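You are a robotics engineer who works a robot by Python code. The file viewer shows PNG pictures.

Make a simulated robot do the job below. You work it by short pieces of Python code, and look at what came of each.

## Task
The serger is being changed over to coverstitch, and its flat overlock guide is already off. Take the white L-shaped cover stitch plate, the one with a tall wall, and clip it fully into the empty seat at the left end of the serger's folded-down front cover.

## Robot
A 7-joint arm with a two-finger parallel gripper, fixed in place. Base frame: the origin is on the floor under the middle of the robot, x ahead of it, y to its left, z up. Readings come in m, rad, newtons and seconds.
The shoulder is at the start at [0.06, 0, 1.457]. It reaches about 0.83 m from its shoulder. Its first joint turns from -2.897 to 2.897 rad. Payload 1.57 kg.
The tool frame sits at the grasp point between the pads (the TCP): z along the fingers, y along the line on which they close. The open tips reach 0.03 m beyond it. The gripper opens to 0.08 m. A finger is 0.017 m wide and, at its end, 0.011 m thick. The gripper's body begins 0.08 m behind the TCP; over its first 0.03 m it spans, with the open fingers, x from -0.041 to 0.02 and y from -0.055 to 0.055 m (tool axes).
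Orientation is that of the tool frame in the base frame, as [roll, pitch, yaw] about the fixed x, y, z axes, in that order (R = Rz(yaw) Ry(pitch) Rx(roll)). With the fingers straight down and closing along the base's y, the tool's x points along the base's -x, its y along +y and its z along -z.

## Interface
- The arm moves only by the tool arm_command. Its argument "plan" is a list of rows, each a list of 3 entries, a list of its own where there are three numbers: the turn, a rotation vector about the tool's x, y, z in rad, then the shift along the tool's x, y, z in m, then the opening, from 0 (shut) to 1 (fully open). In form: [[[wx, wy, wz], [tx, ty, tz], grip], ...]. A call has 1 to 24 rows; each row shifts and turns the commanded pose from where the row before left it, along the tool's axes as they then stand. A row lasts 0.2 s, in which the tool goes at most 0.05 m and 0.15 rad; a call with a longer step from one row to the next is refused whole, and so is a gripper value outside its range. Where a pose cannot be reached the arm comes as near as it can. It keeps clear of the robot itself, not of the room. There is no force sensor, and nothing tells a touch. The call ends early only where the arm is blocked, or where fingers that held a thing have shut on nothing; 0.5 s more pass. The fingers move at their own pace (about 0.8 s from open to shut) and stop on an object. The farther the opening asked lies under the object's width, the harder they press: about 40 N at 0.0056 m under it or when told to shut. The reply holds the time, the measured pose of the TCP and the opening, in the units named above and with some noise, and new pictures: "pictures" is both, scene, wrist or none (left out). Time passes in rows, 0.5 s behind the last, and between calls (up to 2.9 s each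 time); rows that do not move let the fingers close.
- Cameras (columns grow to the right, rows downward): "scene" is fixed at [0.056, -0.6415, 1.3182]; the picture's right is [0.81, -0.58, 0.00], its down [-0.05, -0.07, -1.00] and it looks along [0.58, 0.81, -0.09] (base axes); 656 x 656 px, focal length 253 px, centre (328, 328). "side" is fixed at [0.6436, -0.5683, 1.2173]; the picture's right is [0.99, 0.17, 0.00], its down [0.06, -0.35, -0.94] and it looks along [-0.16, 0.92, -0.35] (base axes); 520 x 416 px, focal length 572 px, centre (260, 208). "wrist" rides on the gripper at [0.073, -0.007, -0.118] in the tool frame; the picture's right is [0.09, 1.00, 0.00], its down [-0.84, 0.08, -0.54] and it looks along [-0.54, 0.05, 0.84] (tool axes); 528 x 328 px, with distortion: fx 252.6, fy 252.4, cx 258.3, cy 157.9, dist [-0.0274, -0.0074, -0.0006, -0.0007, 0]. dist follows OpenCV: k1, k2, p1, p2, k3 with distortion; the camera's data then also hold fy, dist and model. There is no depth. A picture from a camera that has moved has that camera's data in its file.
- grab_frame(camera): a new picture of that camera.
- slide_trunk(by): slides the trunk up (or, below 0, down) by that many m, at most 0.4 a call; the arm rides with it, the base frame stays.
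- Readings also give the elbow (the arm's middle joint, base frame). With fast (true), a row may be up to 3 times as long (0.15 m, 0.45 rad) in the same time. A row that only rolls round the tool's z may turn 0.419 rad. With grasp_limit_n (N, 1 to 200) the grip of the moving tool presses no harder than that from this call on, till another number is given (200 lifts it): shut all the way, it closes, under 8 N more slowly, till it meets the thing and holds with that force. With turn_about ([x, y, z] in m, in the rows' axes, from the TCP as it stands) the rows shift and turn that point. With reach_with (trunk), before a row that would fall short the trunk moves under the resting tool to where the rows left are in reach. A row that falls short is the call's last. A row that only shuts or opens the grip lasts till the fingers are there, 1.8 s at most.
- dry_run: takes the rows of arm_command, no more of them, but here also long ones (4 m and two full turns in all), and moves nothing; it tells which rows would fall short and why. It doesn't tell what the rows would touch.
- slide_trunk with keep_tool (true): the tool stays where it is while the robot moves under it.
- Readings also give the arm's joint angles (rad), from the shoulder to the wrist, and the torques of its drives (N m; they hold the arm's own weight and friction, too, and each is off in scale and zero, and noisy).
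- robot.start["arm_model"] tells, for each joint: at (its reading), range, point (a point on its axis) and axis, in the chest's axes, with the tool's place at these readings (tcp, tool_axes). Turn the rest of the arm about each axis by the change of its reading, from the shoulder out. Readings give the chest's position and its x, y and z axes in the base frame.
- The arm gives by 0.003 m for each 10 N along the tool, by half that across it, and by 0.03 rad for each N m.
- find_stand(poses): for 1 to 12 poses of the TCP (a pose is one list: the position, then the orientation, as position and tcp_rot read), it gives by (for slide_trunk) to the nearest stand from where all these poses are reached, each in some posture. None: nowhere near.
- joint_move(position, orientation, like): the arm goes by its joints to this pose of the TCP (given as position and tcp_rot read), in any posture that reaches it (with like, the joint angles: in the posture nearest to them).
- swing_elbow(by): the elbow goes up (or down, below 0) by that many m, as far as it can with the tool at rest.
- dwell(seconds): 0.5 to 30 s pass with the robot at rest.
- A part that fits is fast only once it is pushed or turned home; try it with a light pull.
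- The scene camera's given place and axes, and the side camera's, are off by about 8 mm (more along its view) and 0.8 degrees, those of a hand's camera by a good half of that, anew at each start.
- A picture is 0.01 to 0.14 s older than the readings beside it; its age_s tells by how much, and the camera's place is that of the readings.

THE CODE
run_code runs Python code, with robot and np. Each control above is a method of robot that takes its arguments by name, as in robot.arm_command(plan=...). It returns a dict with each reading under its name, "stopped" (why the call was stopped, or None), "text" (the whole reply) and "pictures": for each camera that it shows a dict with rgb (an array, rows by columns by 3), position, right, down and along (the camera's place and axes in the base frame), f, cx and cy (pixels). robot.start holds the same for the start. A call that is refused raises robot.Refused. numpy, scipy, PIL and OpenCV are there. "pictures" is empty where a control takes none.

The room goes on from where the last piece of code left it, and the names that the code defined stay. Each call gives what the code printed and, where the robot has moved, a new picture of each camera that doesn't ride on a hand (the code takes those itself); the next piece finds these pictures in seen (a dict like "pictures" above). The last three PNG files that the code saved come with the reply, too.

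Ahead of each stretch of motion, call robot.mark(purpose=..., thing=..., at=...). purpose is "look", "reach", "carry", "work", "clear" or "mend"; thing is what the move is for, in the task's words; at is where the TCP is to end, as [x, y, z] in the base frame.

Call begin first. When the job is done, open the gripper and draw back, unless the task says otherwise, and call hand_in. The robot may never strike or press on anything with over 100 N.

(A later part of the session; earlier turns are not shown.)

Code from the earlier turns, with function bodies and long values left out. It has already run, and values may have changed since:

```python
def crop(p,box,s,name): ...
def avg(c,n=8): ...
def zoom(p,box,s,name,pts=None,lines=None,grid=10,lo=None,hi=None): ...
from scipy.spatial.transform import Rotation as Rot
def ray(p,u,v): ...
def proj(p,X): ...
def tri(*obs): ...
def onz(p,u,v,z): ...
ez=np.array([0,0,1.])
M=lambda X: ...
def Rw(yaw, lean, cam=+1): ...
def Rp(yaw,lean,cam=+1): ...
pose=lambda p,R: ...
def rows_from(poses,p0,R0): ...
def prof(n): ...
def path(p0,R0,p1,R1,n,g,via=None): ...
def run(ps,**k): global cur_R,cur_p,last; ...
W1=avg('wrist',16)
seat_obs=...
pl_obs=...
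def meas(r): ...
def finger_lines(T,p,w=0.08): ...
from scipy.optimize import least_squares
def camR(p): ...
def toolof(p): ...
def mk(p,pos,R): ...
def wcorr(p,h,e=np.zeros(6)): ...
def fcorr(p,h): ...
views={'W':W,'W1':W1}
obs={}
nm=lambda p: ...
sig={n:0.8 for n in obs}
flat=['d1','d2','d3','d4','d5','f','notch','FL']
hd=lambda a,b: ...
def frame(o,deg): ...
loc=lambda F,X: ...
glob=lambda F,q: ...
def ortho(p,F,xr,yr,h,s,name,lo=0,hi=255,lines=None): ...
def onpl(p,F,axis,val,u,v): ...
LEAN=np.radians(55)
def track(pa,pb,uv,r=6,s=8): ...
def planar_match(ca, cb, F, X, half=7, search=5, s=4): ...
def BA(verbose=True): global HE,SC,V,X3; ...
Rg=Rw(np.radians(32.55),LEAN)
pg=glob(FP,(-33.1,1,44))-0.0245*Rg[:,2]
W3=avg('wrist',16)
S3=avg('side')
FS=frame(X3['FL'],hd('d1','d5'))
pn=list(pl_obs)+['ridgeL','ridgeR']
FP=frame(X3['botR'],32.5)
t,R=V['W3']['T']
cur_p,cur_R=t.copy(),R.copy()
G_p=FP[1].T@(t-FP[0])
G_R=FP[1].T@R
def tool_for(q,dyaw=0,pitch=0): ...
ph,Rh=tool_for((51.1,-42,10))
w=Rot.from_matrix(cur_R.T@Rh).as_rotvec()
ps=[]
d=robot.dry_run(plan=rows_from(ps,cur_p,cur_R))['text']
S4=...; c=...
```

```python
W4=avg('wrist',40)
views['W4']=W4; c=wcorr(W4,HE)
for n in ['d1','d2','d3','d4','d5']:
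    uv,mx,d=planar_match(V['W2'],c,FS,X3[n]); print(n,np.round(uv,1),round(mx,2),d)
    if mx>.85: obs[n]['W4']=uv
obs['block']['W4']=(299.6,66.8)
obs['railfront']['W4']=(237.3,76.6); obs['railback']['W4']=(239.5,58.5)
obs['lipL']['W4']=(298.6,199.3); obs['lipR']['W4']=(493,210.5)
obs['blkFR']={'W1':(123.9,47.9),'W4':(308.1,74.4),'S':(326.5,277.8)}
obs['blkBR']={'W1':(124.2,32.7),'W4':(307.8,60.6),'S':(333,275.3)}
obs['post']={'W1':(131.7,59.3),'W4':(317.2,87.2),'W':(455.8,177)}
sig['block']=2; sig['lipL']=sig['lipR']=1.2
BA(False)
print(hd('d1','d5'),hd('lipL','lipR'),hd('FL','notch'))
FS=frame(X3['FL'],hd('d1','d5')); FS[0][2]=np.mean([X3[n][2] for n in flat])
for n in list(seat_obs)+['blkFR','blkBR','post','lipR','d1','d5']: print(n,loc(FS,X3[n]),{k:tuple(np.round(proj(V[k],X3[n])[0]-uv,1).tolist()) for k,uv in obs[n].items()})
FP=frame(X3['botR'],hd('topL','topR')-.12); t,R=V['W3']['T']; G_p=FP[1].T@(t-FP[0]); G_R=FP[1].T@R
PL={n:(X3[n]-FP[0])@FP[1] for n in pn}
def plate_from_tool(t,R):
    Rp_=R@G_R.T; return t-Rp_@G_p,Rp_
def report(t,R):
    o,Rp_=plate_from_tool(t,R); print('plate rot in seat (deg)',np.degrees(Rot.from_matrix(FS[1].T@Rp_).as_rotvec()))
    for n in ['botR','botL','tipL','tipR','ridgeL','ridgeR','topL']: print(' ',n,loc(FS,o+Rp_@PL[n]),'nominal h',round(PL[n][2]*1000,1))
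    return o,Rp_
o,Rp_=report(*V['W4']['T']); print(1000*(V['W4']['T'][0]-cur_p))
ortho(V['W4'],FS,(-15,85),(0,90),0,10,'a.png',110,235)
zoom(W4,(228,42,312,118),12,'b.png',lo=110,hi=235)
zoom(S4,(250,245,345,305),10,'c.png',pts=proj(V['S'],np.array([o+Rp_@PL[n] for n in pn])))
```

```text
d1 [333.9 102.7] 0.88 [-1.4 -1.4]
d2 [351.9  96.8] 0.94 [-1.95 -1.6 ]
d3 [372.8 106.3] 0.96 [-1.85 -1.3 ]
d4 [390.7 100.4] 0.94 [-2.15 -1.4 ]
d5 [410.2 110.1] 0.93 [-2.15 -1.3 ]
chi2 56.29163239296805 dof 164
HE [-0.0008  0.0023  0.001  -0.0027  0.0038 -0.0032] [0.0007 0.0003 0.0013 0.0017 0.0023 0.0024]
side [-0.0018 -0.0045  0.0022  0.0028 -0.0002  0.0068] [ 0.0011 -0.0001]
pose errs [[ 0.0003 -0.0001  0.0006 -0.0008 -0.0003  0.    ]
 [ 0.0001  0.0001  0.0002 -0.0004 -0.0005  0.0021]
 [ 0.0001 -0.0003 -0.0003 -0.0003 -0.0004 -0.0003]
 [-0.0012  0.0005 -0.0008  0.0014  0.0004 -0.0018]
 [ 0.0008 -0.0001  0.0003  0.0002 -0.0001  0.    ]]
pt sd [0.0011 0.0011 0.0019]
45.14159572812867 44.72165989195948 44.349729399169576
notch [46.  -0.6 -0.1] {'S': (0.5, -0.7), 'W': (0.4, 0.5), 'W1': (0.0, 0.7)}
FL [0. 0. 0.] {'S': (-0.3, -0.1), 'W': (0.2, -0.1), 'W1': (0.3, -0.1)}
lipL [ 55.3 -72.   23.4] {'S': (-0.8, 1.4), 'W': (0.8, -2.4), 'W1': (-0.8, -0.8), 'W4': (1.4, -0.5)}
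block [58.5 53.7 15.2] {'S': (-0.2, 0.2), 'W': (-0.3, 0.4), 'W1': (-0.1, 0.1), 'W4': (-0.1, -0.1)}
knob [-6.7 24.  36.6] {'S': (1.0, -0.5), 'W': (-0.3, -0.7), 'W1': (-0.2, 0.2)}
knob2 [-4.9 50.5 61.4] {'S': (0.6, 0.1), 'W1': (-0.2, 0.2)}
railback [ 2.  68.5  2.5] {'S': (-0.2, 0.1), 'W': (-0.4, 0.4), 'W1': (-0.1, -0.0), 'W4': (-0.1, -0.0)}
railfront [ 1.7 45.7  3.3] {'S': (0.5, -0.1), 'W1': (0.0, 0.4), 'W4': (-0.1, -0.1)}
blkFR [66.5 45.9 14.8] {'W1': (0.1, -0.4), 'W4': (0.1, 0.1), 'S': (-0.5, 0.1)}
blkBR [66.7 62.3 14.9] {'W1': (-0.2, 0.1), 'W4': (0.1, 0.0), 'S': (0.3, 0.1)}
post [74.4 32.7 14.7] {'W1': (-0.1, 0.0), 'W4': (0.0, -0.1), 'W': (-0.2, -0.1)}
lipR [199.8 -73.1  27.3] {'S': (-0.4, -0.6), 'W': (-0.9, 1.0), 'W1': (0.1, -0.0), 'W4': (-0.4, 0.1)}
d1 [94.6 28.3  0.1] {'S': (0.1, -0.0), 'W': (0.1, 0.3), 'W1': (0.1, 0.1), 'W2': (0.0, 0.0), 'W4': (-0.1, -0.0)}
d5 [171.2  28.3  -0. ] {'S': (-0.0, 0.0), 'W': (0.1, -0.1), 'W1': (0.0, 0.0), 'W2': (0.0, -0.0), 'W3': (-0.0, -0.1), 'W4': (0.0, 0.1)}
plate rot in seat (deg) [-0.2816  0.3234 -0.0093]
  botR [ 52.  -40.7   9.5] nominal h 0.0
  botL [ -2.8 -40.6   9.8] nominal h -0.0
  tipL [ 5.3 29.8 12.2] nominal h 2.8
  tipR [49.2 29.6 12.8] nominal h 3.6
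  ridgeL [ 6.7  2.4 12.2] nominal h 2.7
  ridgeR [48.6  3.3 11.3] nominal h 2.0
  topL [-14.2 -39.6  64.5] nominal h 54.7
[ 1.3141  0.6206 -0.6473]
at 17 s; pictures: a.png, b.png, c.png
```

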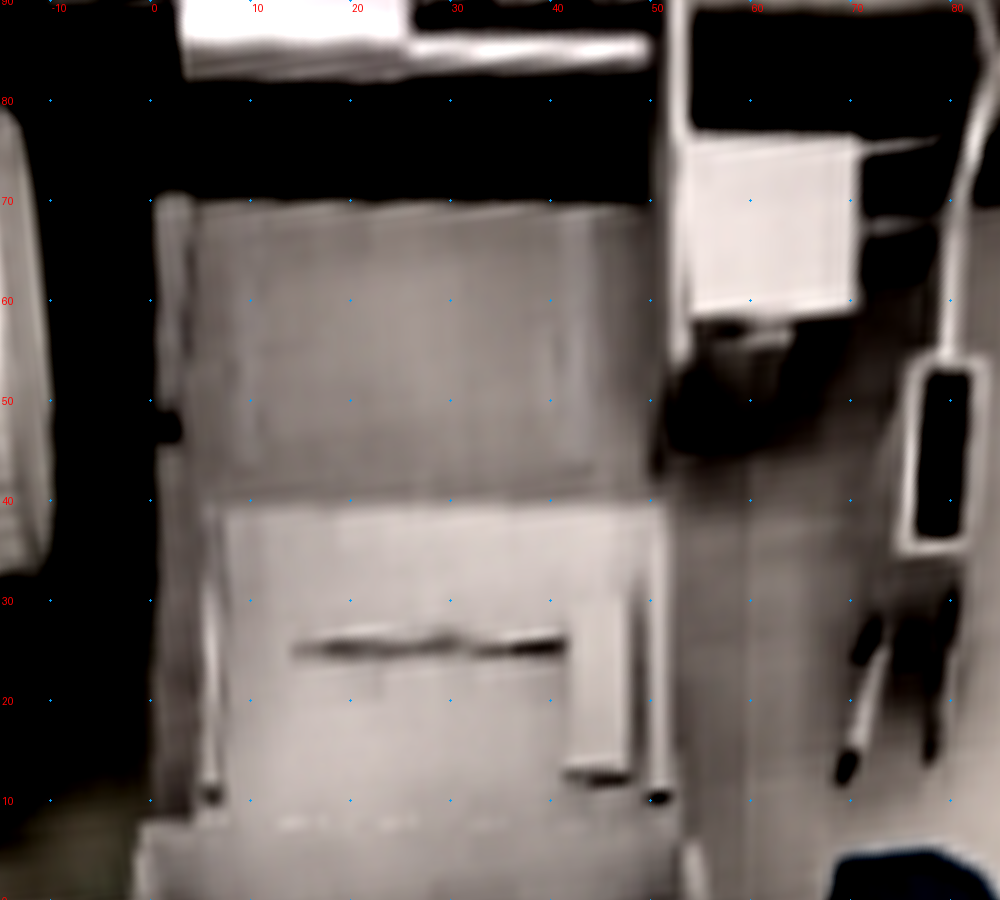

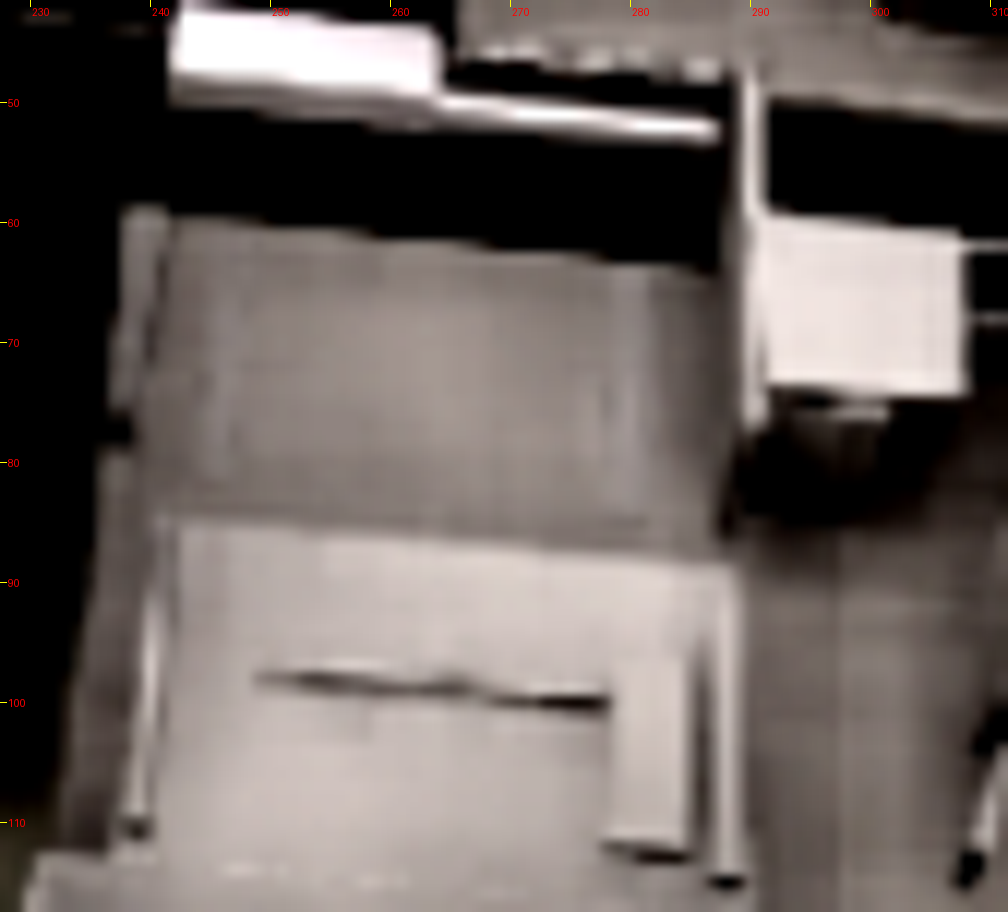

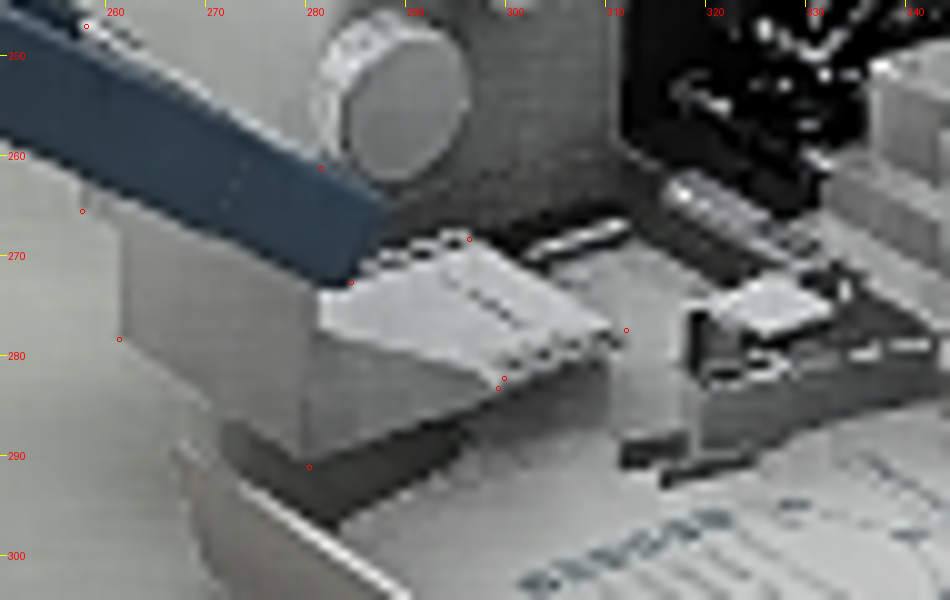

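```python
obs['lipL'].pop('W4'); sig['lipL']=sig['lipR']=.8
BA(False)
print(hd('d1','d5'),hd('lipL','lipR'))
FS=frame(X3['FL'],hd('d1','d5')-0.1); FS[0][2]=np.mean([X3[n][2] for n in flat])
FP=frame(X3['botR'],hd('topL','topR')-.12); t,R=V['W3']['T']; G_p=FP[1].T@(t-FP[0]); G_R=FP[1].T@R
PL={n:(X3[n]-FP[0])@FP[1] for n in pn}
report(*V['W4']['T'])
print('rail inner front/back, wall front',[onpl(V['W4'],FS,2,h,*q) for h,q in [(1.5,(238.8,77.5)),(3,(241.6,60)),(0,(287.2,85)),(0,(286.2,65))]])
cur_p,cur_R=[a.copy() for a in V['W4']['T']]
def locate(p,ref='W4',extra=()):
    # refine the hand's pose from the print on the cover's floor
    c=wcorr(p,HE); Xs=[];U=[]
    qs=[loc(FS,X3[n]) for n in ['d1','d2','d3','d4','d5']]+[(95,46,0),(115,46,0),(92,13,0),(110,12,0),(135,12,0),(160,0,0)]+list(extra)
    for q in qs:
        X=glob(FS,q); uv,mx,d=planar_match(V[ref],c,FS,X)
        if mx>.85: Xs.append(X);U.append(uv)
    Xs=np.array(Xs);U=np.array(U)
    s=least_squares(lambda e:np.r_[((proj(wcorr(p,HE,e),Xs)-U)/.2).ravel(),e[:3]/.001,e[3:]/.001],np.zeros(6),x_scale=.001,loss='soft_l1')
    print('locate n',len(U),'cost',round(2*s.cost,1),1000*s.x); return wcorr(p,HE,s.x)
pm,Rm=tool_for((51.0,-31,0.8))
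robot.mark(purpose='carry',thing='white L-shaped cover stitch plate',at=list(map(float,pm)))
r=run(path(cur_p,cur_R,pm,Rm,4,0.0))
W5=avg('wrist',30); S5=avg('side',16)
blk=[(58.5,53.7,15),(74.4,32.7,14.7),(3,66,1)]
c5=locate(W5,extra=blk); o,Rp_=report(*c5['T'])
ortho(c5,FS,(-15,85),(0,90),2.5,10,'a.png',100,235)
zoom(S5,(250,245,345,305),10,'b.png',pts=proj(V['S'],np.array([o+Rp_@PL[n] for n in pn])))
```

```text
chi2 49.61575239235868 dof 162
HE [-0.0011  0.0023  0.0012 -0.0029  0.0047 -0.0032] [0.0007 0.0003 0.0013 0.0017 0.0023 0.0024]
side [-0.0017 -0.0044  0.0024  0.0023  0.0004  0.0062] [ 0.001  -0.0001]
pose errs [[ 0.0005 -0.0001  0.0007 -0.0009 -0.0004  0.    ]
 [ 0.0001  0.0001  0.0001 -0.0002 -0.0005  0.0022]
 [ 0.0001 -0.0003 -0.0004 -0.0004 -0.0003 -0.0003]
 [-0.0012  0.0004 -0.0008  0.0014  0.0004 -0.0018]
 [ 0.0005 -0.      0.0003  0.0002 -0.0004 -0.0004]]
pt sd [0.0011 0.0011 0.0019]
45.10930981428206 45.13366077927545
plate rot in seat (deg) [-0.2625  0.3127  0.0964]
  botR [ 51.9 -40.8   9.7] nominal h 0.0
  botL [ -3.  -40.8  10. ] nominal h -0.0
  tipL [ 5.  29.7 12.4] nominal h 2.8
  tipR [49.  29.6 13. ] nominal h 3.6
  ridgeL [ 6.5  2.2 12.4] nominal h 2.6
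  ridgeR [48.4  3.3 11.4] nominal h 1.9
  topL [-14.4 -39.9  64.7] nominal h 54.6
rail inner front/back, wall front [array([ 2.9, 46.2,  1.5]), array([ 4. , 66.5,  3. ]), array([49.7, 44. ,  0. ]), array([48.5, 68.6,  0. ])]
clock: 18.1
position: [0.4941, 0.2764, 0.8083]
tcp_rot: [3.13, -0.959, 0.794]
gripper_width: 0.065
joint angles: [-0.92, 0.04, 0.483, 1.826, 0.33, -0.963, 2.719]
joint torques: [-0.53, 6.91, -0.13, 5.62, 0.24, 0.82, 0.09]
elbow: [0.095, 0.0231, 0.8813]
joints allow a turn about the tool's z of: [0.175, -5.585]
trunk travel left (down, up): [-0.552, 0.438]
chest position: [0.0019, 0.0004, 1.1788]
chest axes: [[1.0, 0.0, -0.0001], [0.0, 1.0, 0.0], [0.0001, 0.0, 1.0]]
stopped None err mm [-1.1129  0.8828 -0.1309] deg [-0.3034  0.004   0.0883]
locate n 12 cost 8.3 [-0.6474 -0.3634  0.3191  0.0316 -0.1155  0.1558]
plate rot in seat (deg) [-0.264  -0.1559  0.1217]
  botR [ 50.4 -31.5   0.6] nominal h 0.0
  botL [ -4.4 -31.5   0.4] nominal h -0.0
  tipL [ 3.5 39.   2.9] nominal h 2.8
  tipR [47.4 38.9  3.8] nominal h 3.6
  ridgeL [ 5.  11.5  2.9] nominal h 2.6
  ridgeR [46.9 12.6  2.2] nominal h 1.9
  topL [-16.3 -30.6  55. ] nominal h 54.6
at 18 s; pictures: scene, side, a.png, b.png
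```

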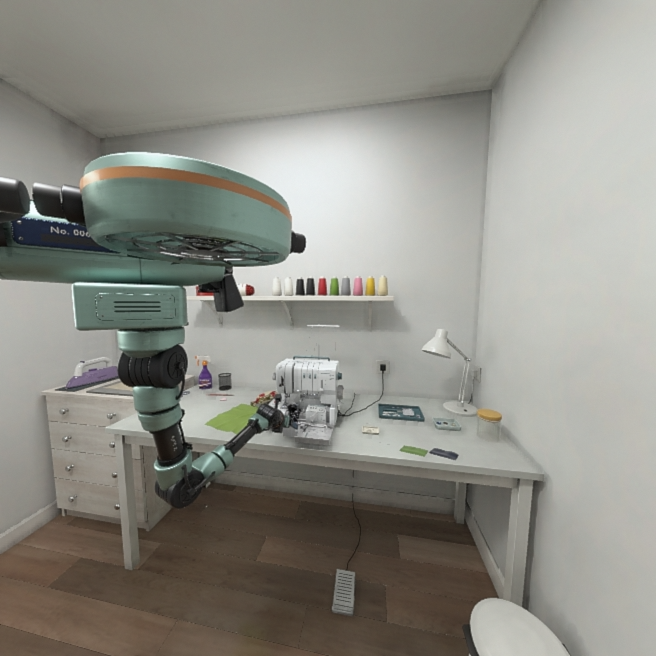

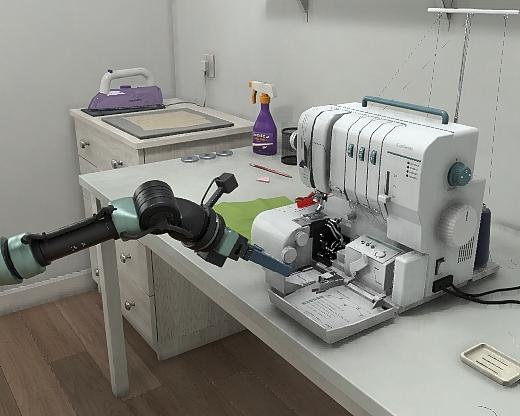

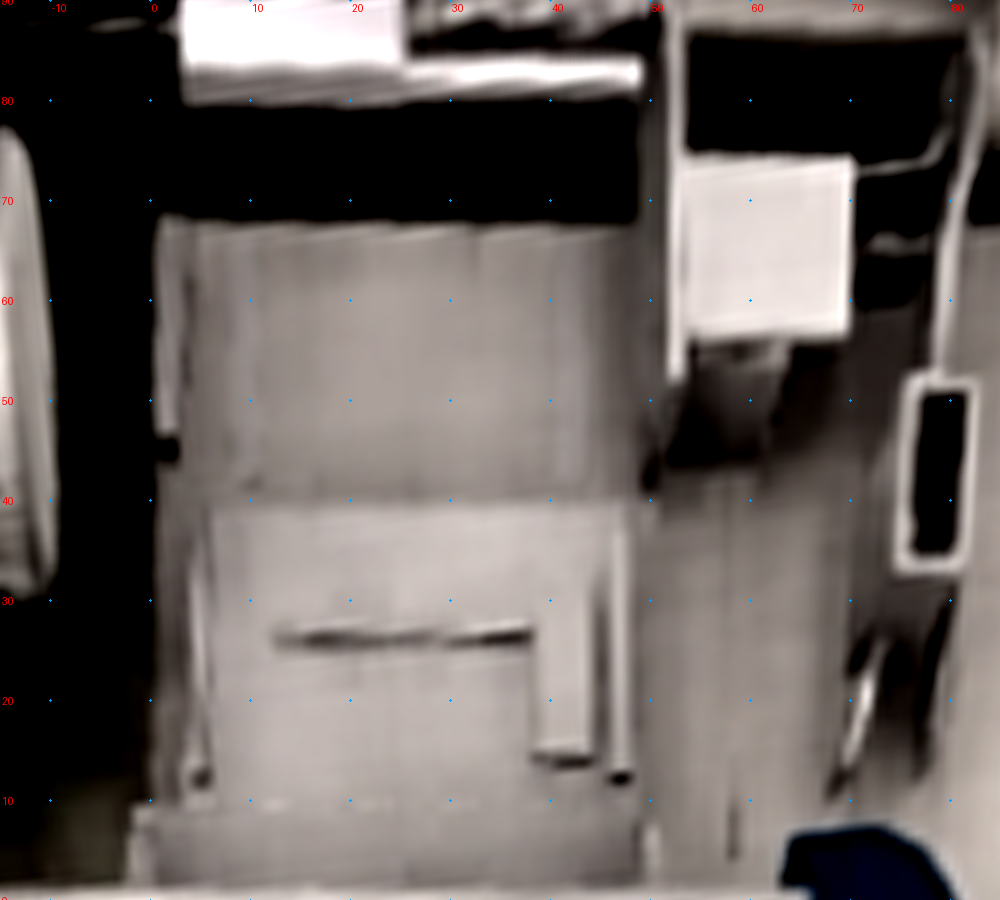

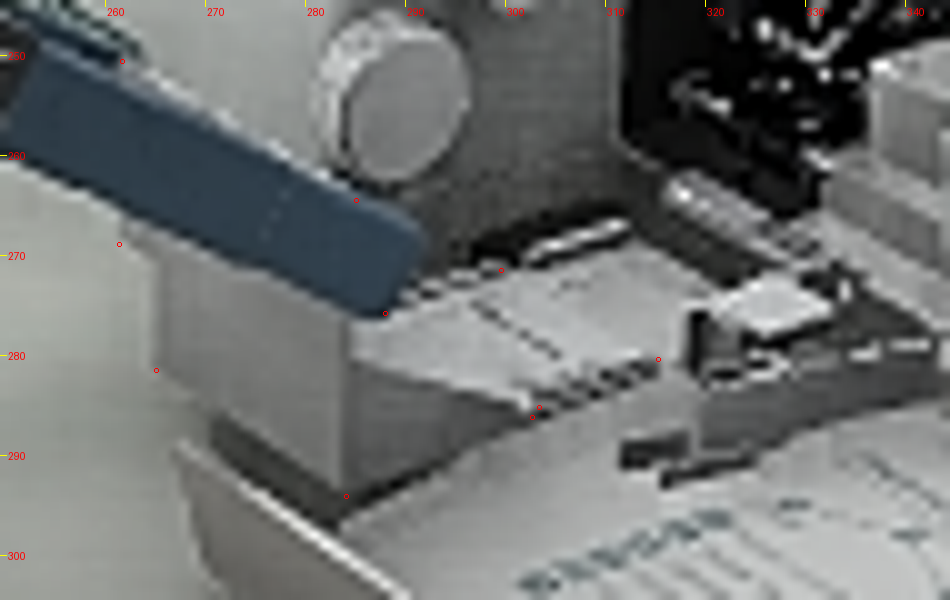

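```python
V['W5']=c5
cur_p,cur_R=[a.copy() for a in c5['T']]
def shift(q,n,g=0.0):
    return path(cur_p,cur_R,cur_p+FS[1]@(np.array(q)/1000.),cur_R,n,g)
robot.mark(purpose='work',thing='cover stitch plate into the seat of the front cover',at=list(map(float,tool_for((50.7,0,0))[0])))
r=run(shift((0.3,25.5,-0.4),8))
def look(lo=100):
    global Wn,Sn,cn,o,Rp_
    Wn=avg('wrist',24); Sn=avg('side',12)
    cn=locate(Wn,extra=blk[:2]); o,Rp_=report(*cn['T']); print('tcp - cmd (seat axes)',1000*(cn['T'][0]-cur_p)@FS[1])
    ortho(cn,FS,(-25,80),(-5,90),2.5,10,'a.png',lo,240)
    zoom(Sn,(250,245,345,305),10,'b.png',pts=proj(V['S'],np.array([o+Rp_@PL[n] for n in pn])))
    zoom(Wn,(170,55,340,185),6,'c.png',pts=proj(cn,np.array([o+Rp_@PL[n] for n in pn])))
look(40); W6,c6=Wn,cn
```

```text
clock: 19.9
position: [0.5134, 0.2945, 0.8081]
tcp_rot: [3.134, -0.958, 0.796]
gripper_width: 0.065
joint angles: [-0.906, 0.129, 0.482, 1.731, 0.312, -0.955, 2.69]
joint torques: [0.98, 7.93, 0.51, 5.35, 0.1, 0.88, -0.01]
elbow: [0.1106, 0.0428, 0.8838]
joints allow a turn about the tool's z of: [0.349, -5.76]
trunk travel left (down, up): [-0.552, 0.438]
chest position: [0.0017, 0.0004, 1.1788]
chest axes: [[1.0, 0.0, 0.0001], [0.0, 1.0, 0.0], [-0.0001, 0.0, 1.0]]
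stopped None err mm [0.657  0.8413 0.3191] deg [0.0451 0.0618 0.2689]
locate n 9 cost 6.1 [-1.3383  0.0138 -0.4148 -0.0863  0.0811 -0.0773]
plate rot in seat (deg) [-0.2618 -0.1099  0.2198]
  botR [51.1 -6.1 -0. ] nominal h 0.0
  botL [-3.8 -6.3 -0.1] nominal h -0.0
  tipL [ 4.1 64.3  2.4] nominal h 2.8
  tipR [48.  64.2  3.3] nominal h 3.6
  ridgeL [ 5.6 36.8  2.4] nominal h 2.6
  ridgeR [47.5 38.   1.7] nominal h 1.9
  topL [-15.6  -5.4  54.5] nominal h 54.6
tcp - cmd (seat axes) [ 0.444  -0.2183 -0.1256]
at 20 s; pictures: scene, side, a.png, b.png, c.png
```

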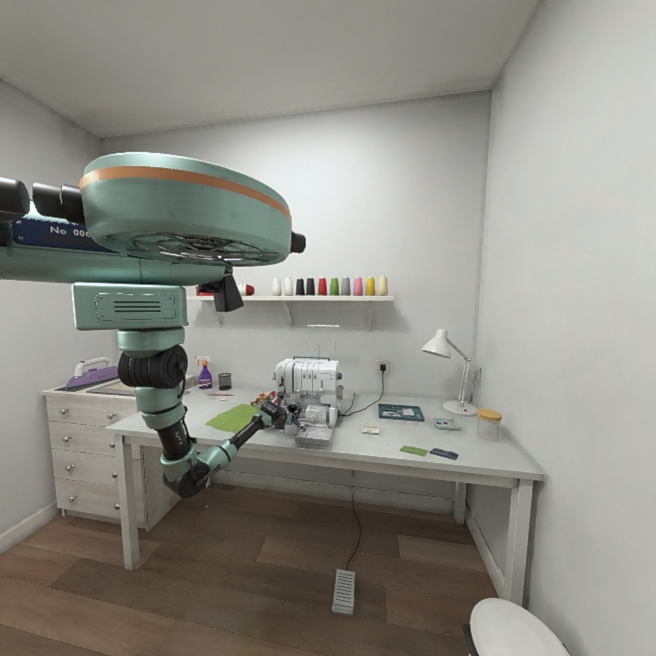

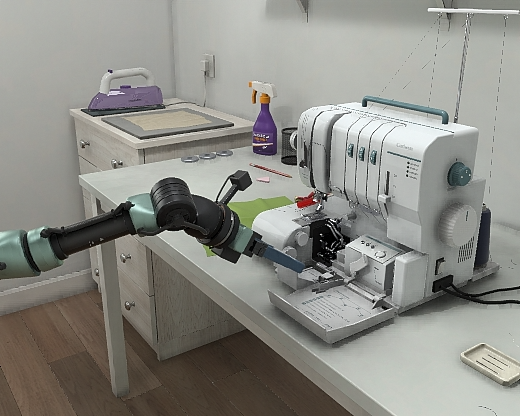

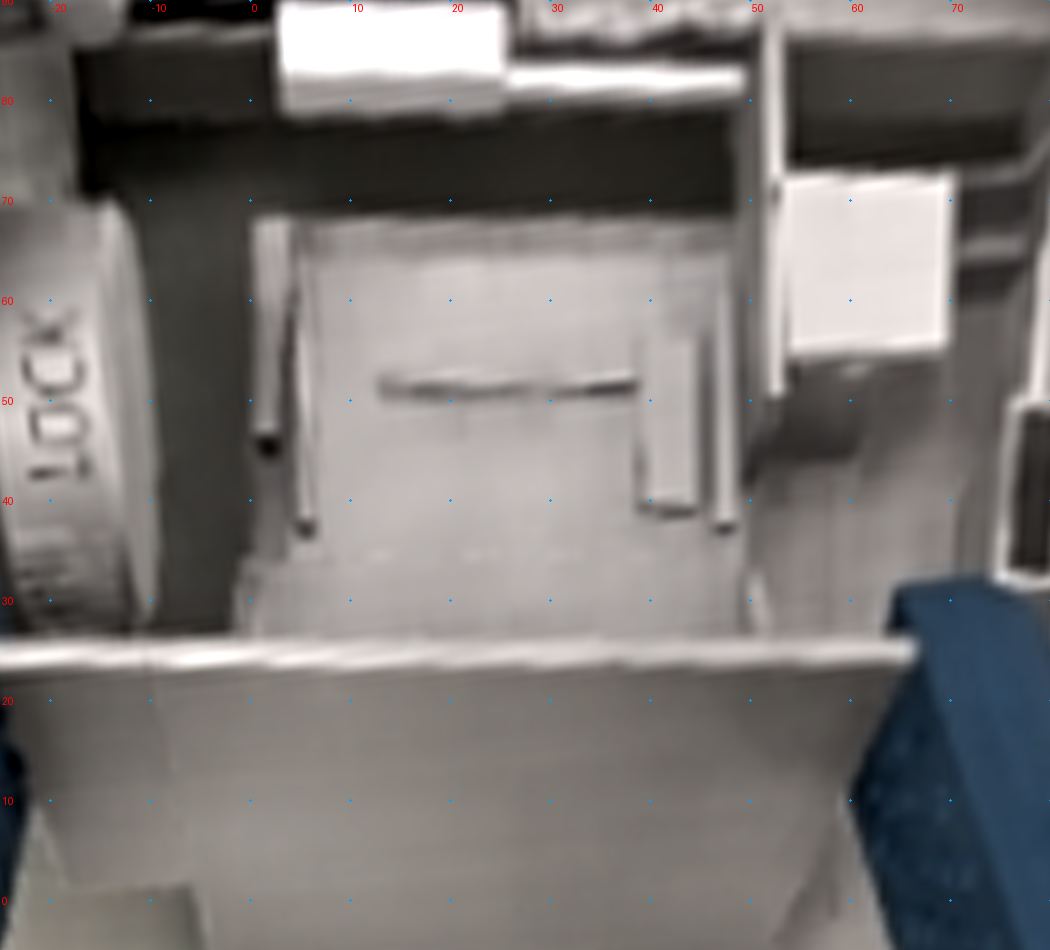

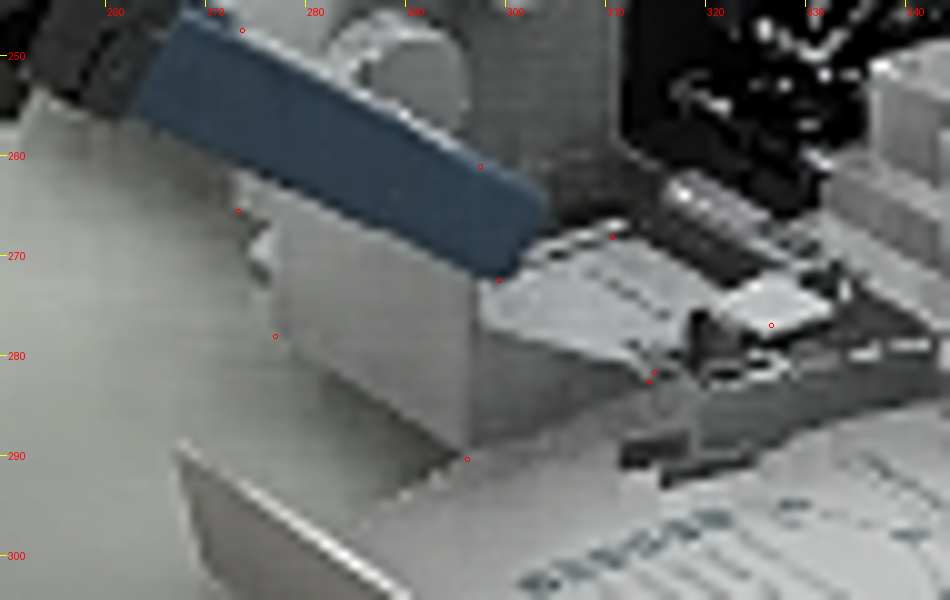

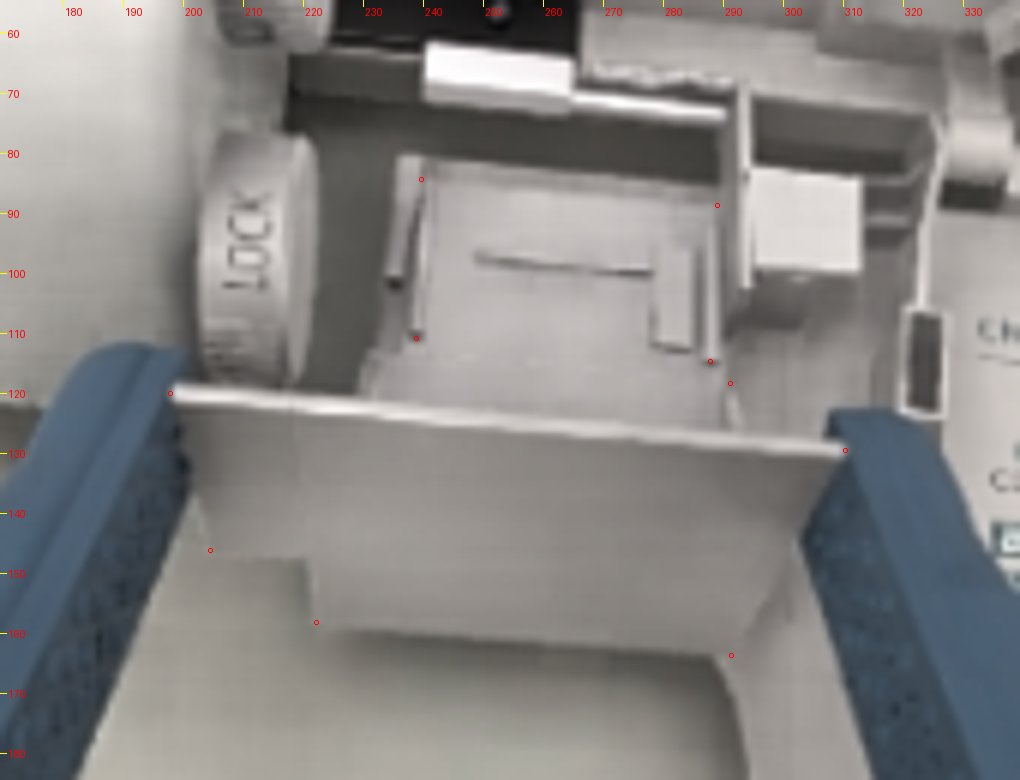

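```python
r=run(shift((0,8,0),7)+[(cur_p+FS[1]@np.array([0,.008,0]),cur_R,0.0)])
look(40); W7,c7=Wn,cn
```

```text
clock: 21.5
position: [0.5172, 0.2997, 0.8085]
tcp_rot: [3.13, -0.958, 0.795]
gripper_width: 0.065
joint angles: [-0.906, 0.154, 0.478, 1.705, 0.298, -0.948, 2.691]
joint torques: [-0.55, 7.25, -0.4, 5.9, 0.32, 0.79, 0.07]
elbow: [0.1157, 0.048, 0.8841]
joints allow a turn about the tool's z of: [0.349, -5.76]
trunk travel left (down, up): [-0.552, 0.438]
chest position: [0.0018, 0.0004, 1.1787]
chest axes: [[1.0, 0.0, 0.0], [0.0, 1.0, 0.0], [0.0, 0.0, 1.0]]
stopped None err mm [-1.199   0.3835  0.7191] deg [-0.0472 -0.0323  0.0241]
locate n 8 cost 7.3 [-0.5941  0.515  -0.772  -0.0478  0.0465  0.2745]
plate rot in seat (deg) [-0.3236 -0.1045  0.0488]
  botR [50.5  1.6  0.4] nominal h 0.0
  botL [-4.3  1.6  0.2] nominal h -0.0
  tipL [ 3.8 72.1  2.6] nominal h 2.8
  tipR [47.7 71.9  3.6] nominal h 3.6
  ridgeL [ 5.2 44.6  2.7] nominal h 2.6
  ridgeR [47.1 45.7  2. ] nominal h 1.9
  topL [-16.1   2.6  54.9] nominal h 54.6
tcp - cmd (seat axes) [-0.1307 -0.3652  0.2551]
at 22 s; pictures: scene, side, a.png, b.png, c.png
```

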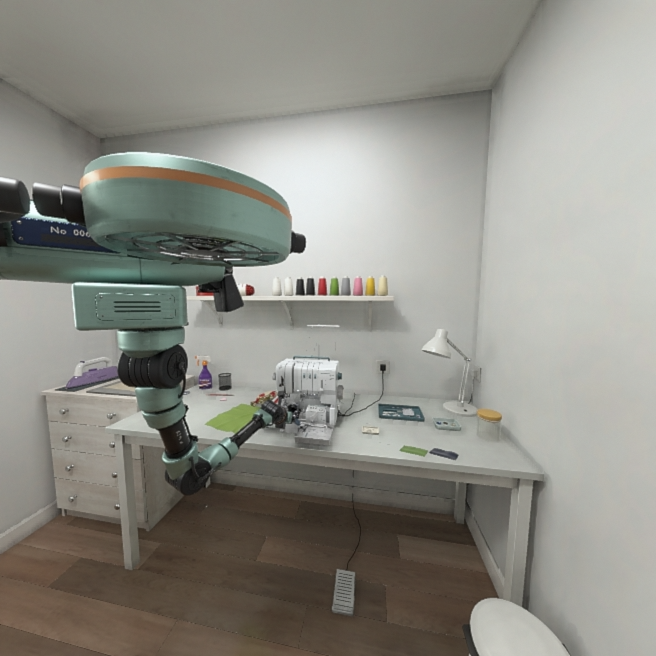

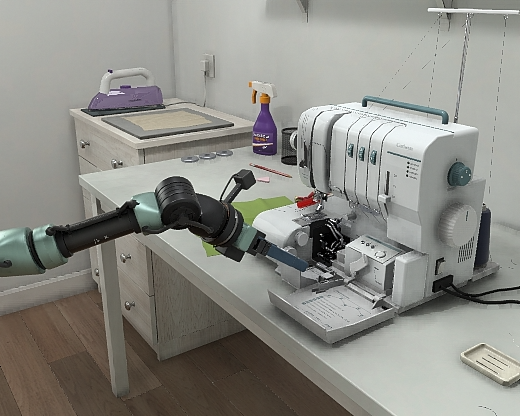

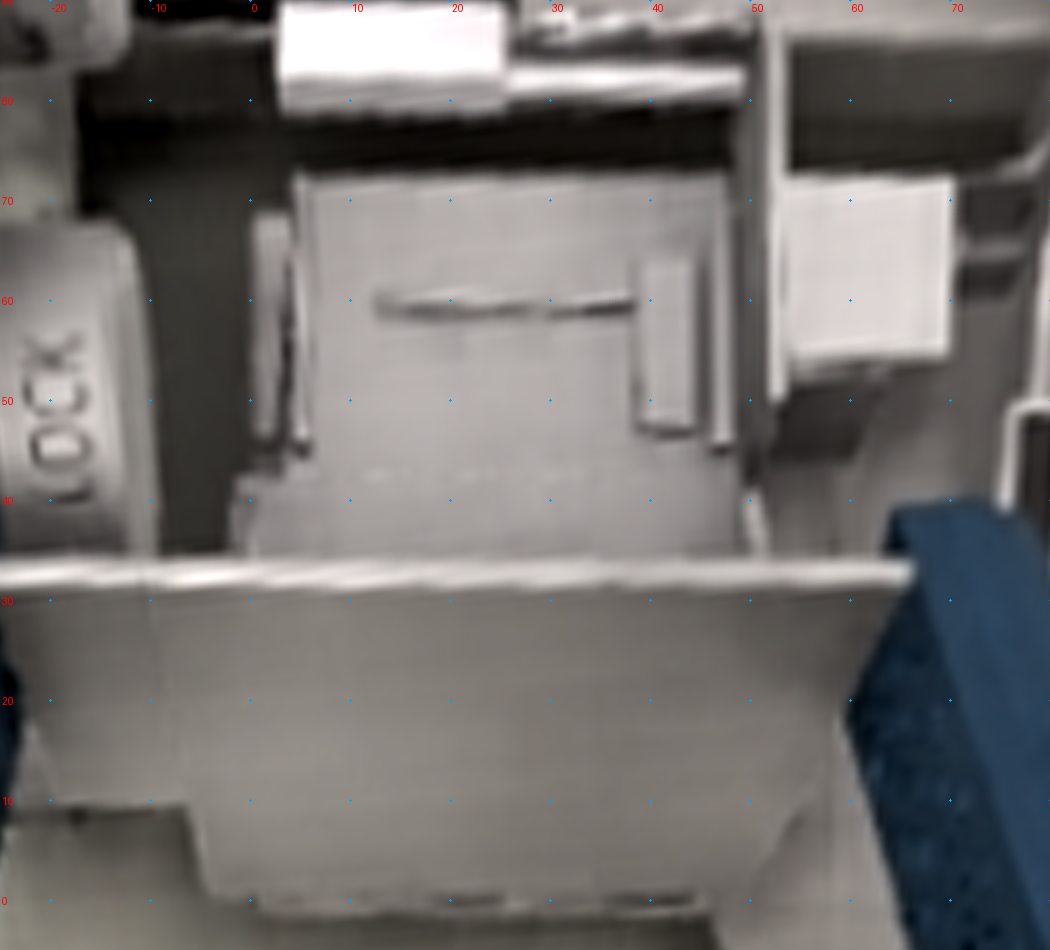

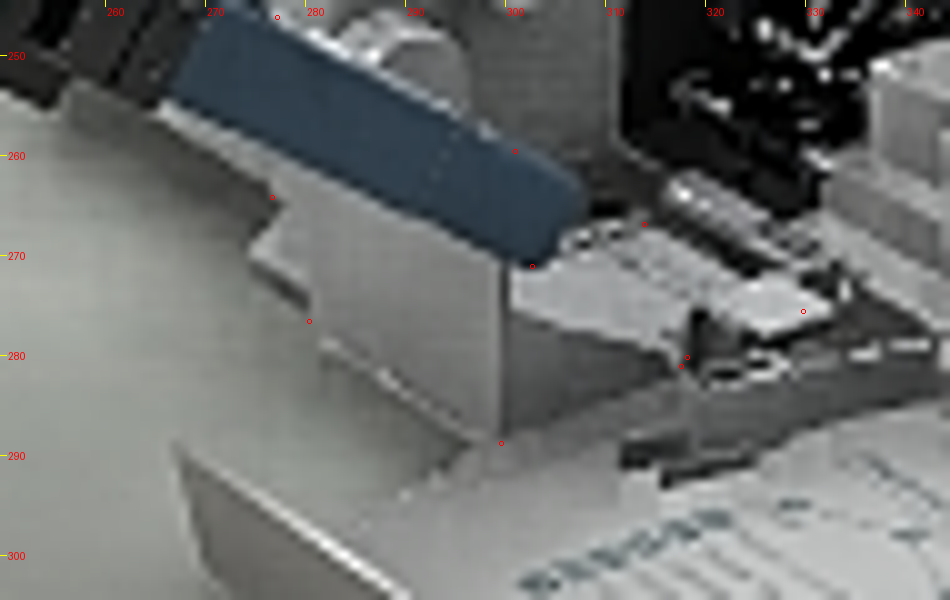

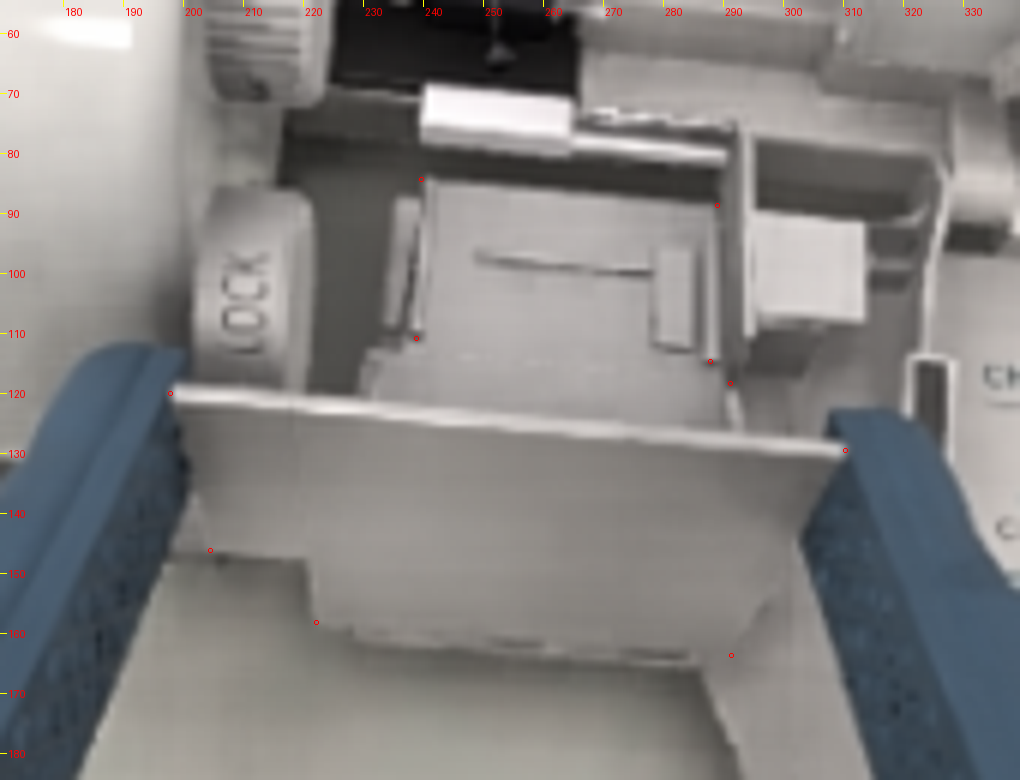

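```python
def circ(c,x,b,h,r):
    a=np.linspace(0,2*np.pi,60); return [tuple(q) for q in proj(c,glob(FS,np.c_[np.full(60,x),b+r*np.cos(a),h+r*np.sin(a)]))]
K=lambda c:[circ(c,-6.8,24,36.3,14),circ(c,-16,24,36.3,15)]
zoom(W7,(180,70,260,140),12,'a.png',lines=K(c7)+finger_lines(c7['T'],c7,.066))
zoom(W1,(5,35,70,95),14,'b.png',lines=K(V['W1']))
ortho(c7,FS,(-8,60),(28,78),2.5,15,'c.png',40,220)
t,R=c7['T']; tip=loc(FS,t+.03*R[:,2]); a=FS[1].T@R[:,2]; print(tip,(np.array([0,24,36.3])-tip)[1:]@a[1:])
```

```text
[17.3  6.7 42. ] 17.426032386052025
at 22 s; pictures: a.png, b.png, c.png
```

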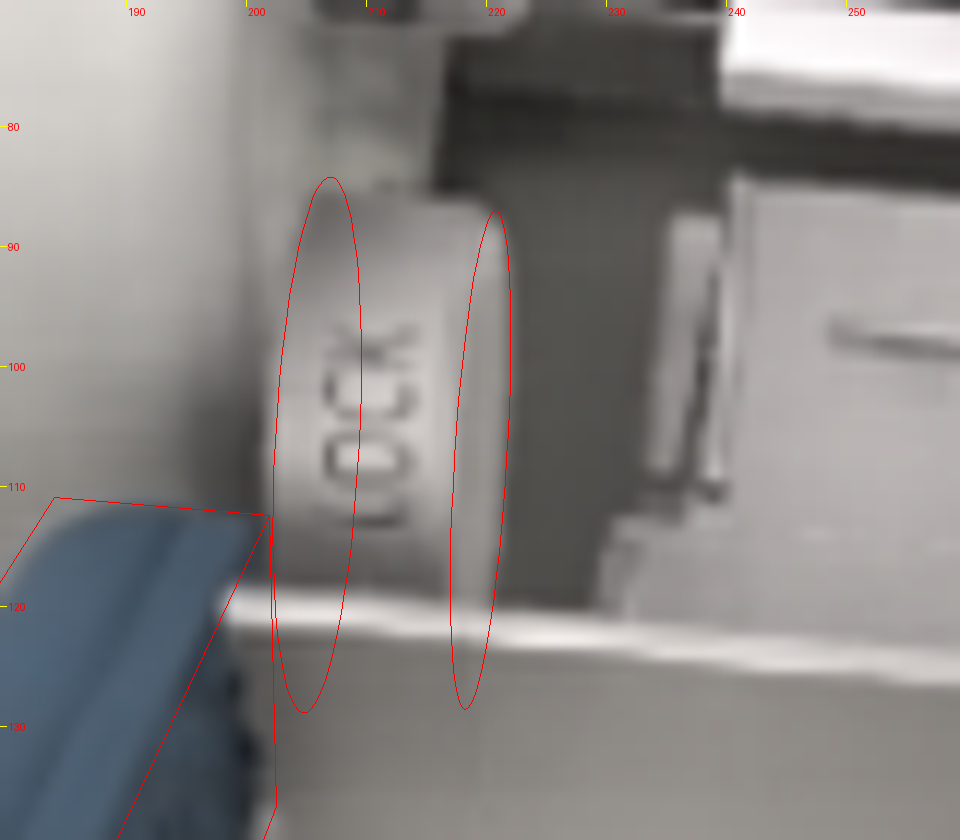

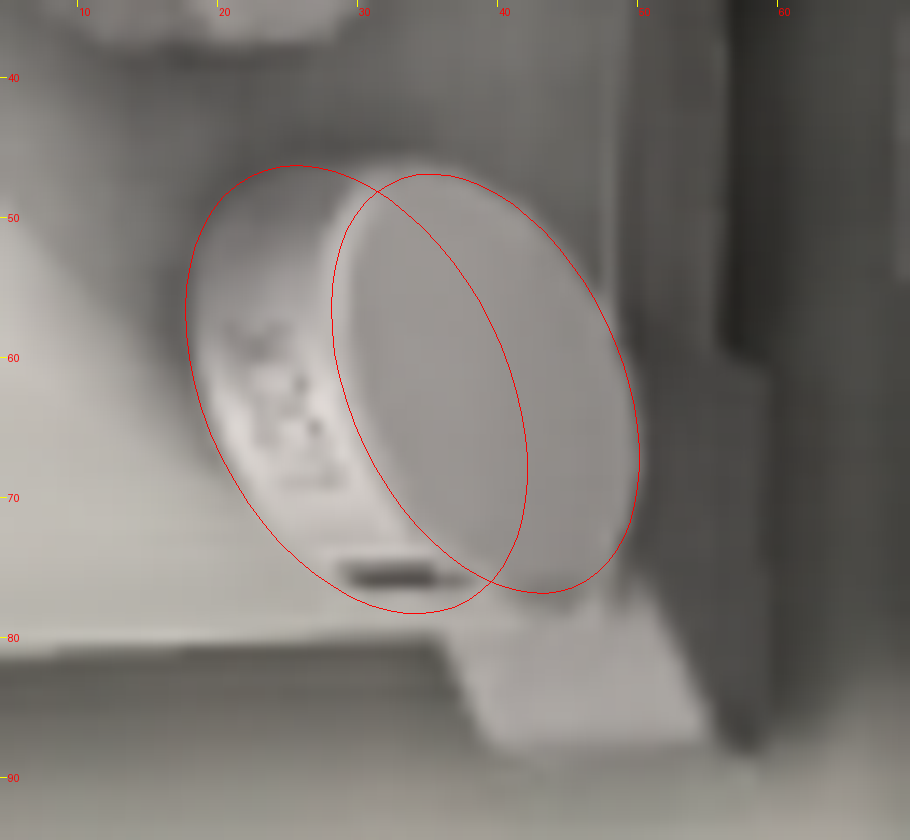

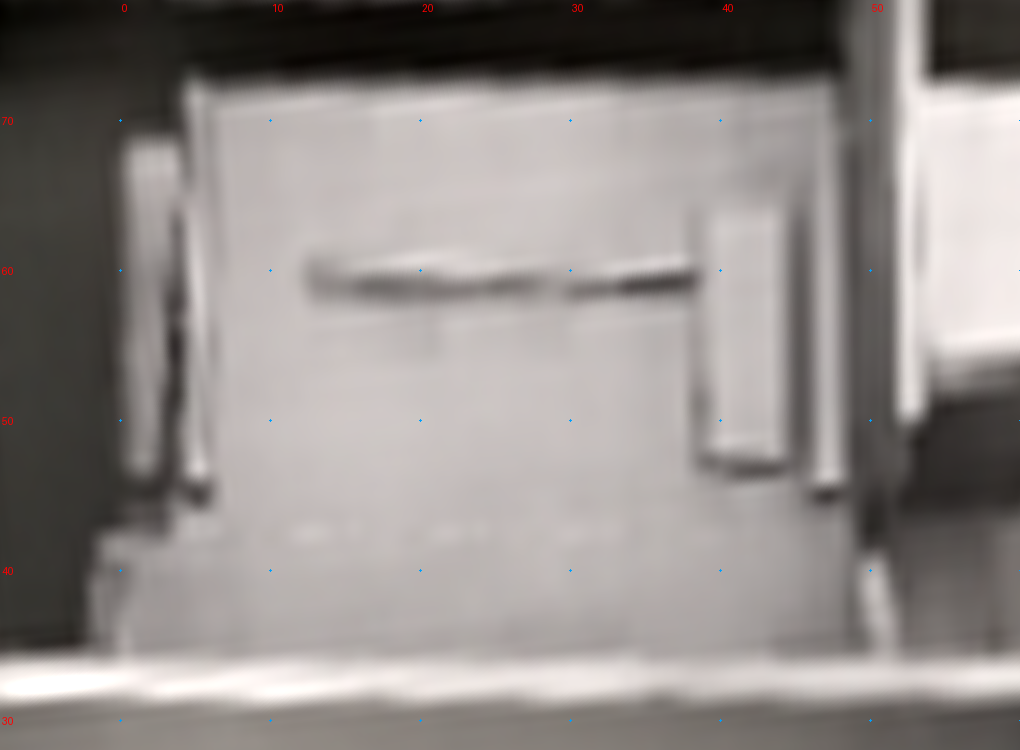

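```python
ps=shift((0,4.5,-0.8),5); r=run(ps+[ps[-1]])
look(40); W8,c8=Wn,cn
```

```text
clock: 22.8
position: [0.5177, 0.3002, 0.8088]
tcp_rot: [3.133, -0.954, 0.794]
gripper_width: 0.065
joint angles: [-0.904, 0.162, 0.478, 1.698, 0.293, -0.958, 2.693]
joint torques: [-0.8, 10.15, -0.83, 5.11, 0.27, 1.91, 0.01]
elbow: [0.1157, 0.0502, 0.8862]
joints allow a turn about the tool's z of: [0.349, -5.76]
trunk travel left (down, up): [-0.552, 0.438]
chest position: [-0.0013, -0.0009, 1.1794]
chest axes: [[1.0, 0.0, 0.0012], [0.0, 1.0, 0.0008], [-0.0012, -0.0008, 1.0]]
stopped None err mm [-3.8804 -2.299   1.8191] deg [-0.1412  0.199   0.1074]
locate n 7 cost 3.4 [ 0.4374 -0.0898 -1.0468  0.1293  0.1045 -0.0001]
plate rot in seat (deg) [-0.5881 -0.0015  0.1098]
  botR [50.1  1.5  0.7] nominal h 0.0
  botL [-4.7  1.5  0.6] nominal h -0.0
  tipL [ 3.2 72.   2.7] nominal h 2.8
  tipR [47.2 71.9  3.5] nominal h 3.6
  ridgeL [ 4.7 44.5  2.9] nominal h 2.6
  ridgeR [46.6 45.6  2.1] nominal h 1.9
  topL [-16.5   2.7  55.3] nominal h 54.6
tcp - cmd (seat axes) [-0.4563 -4.659   1.5134]
at 23 s; pictures: scene, side, a.png, b.png, c.png
```

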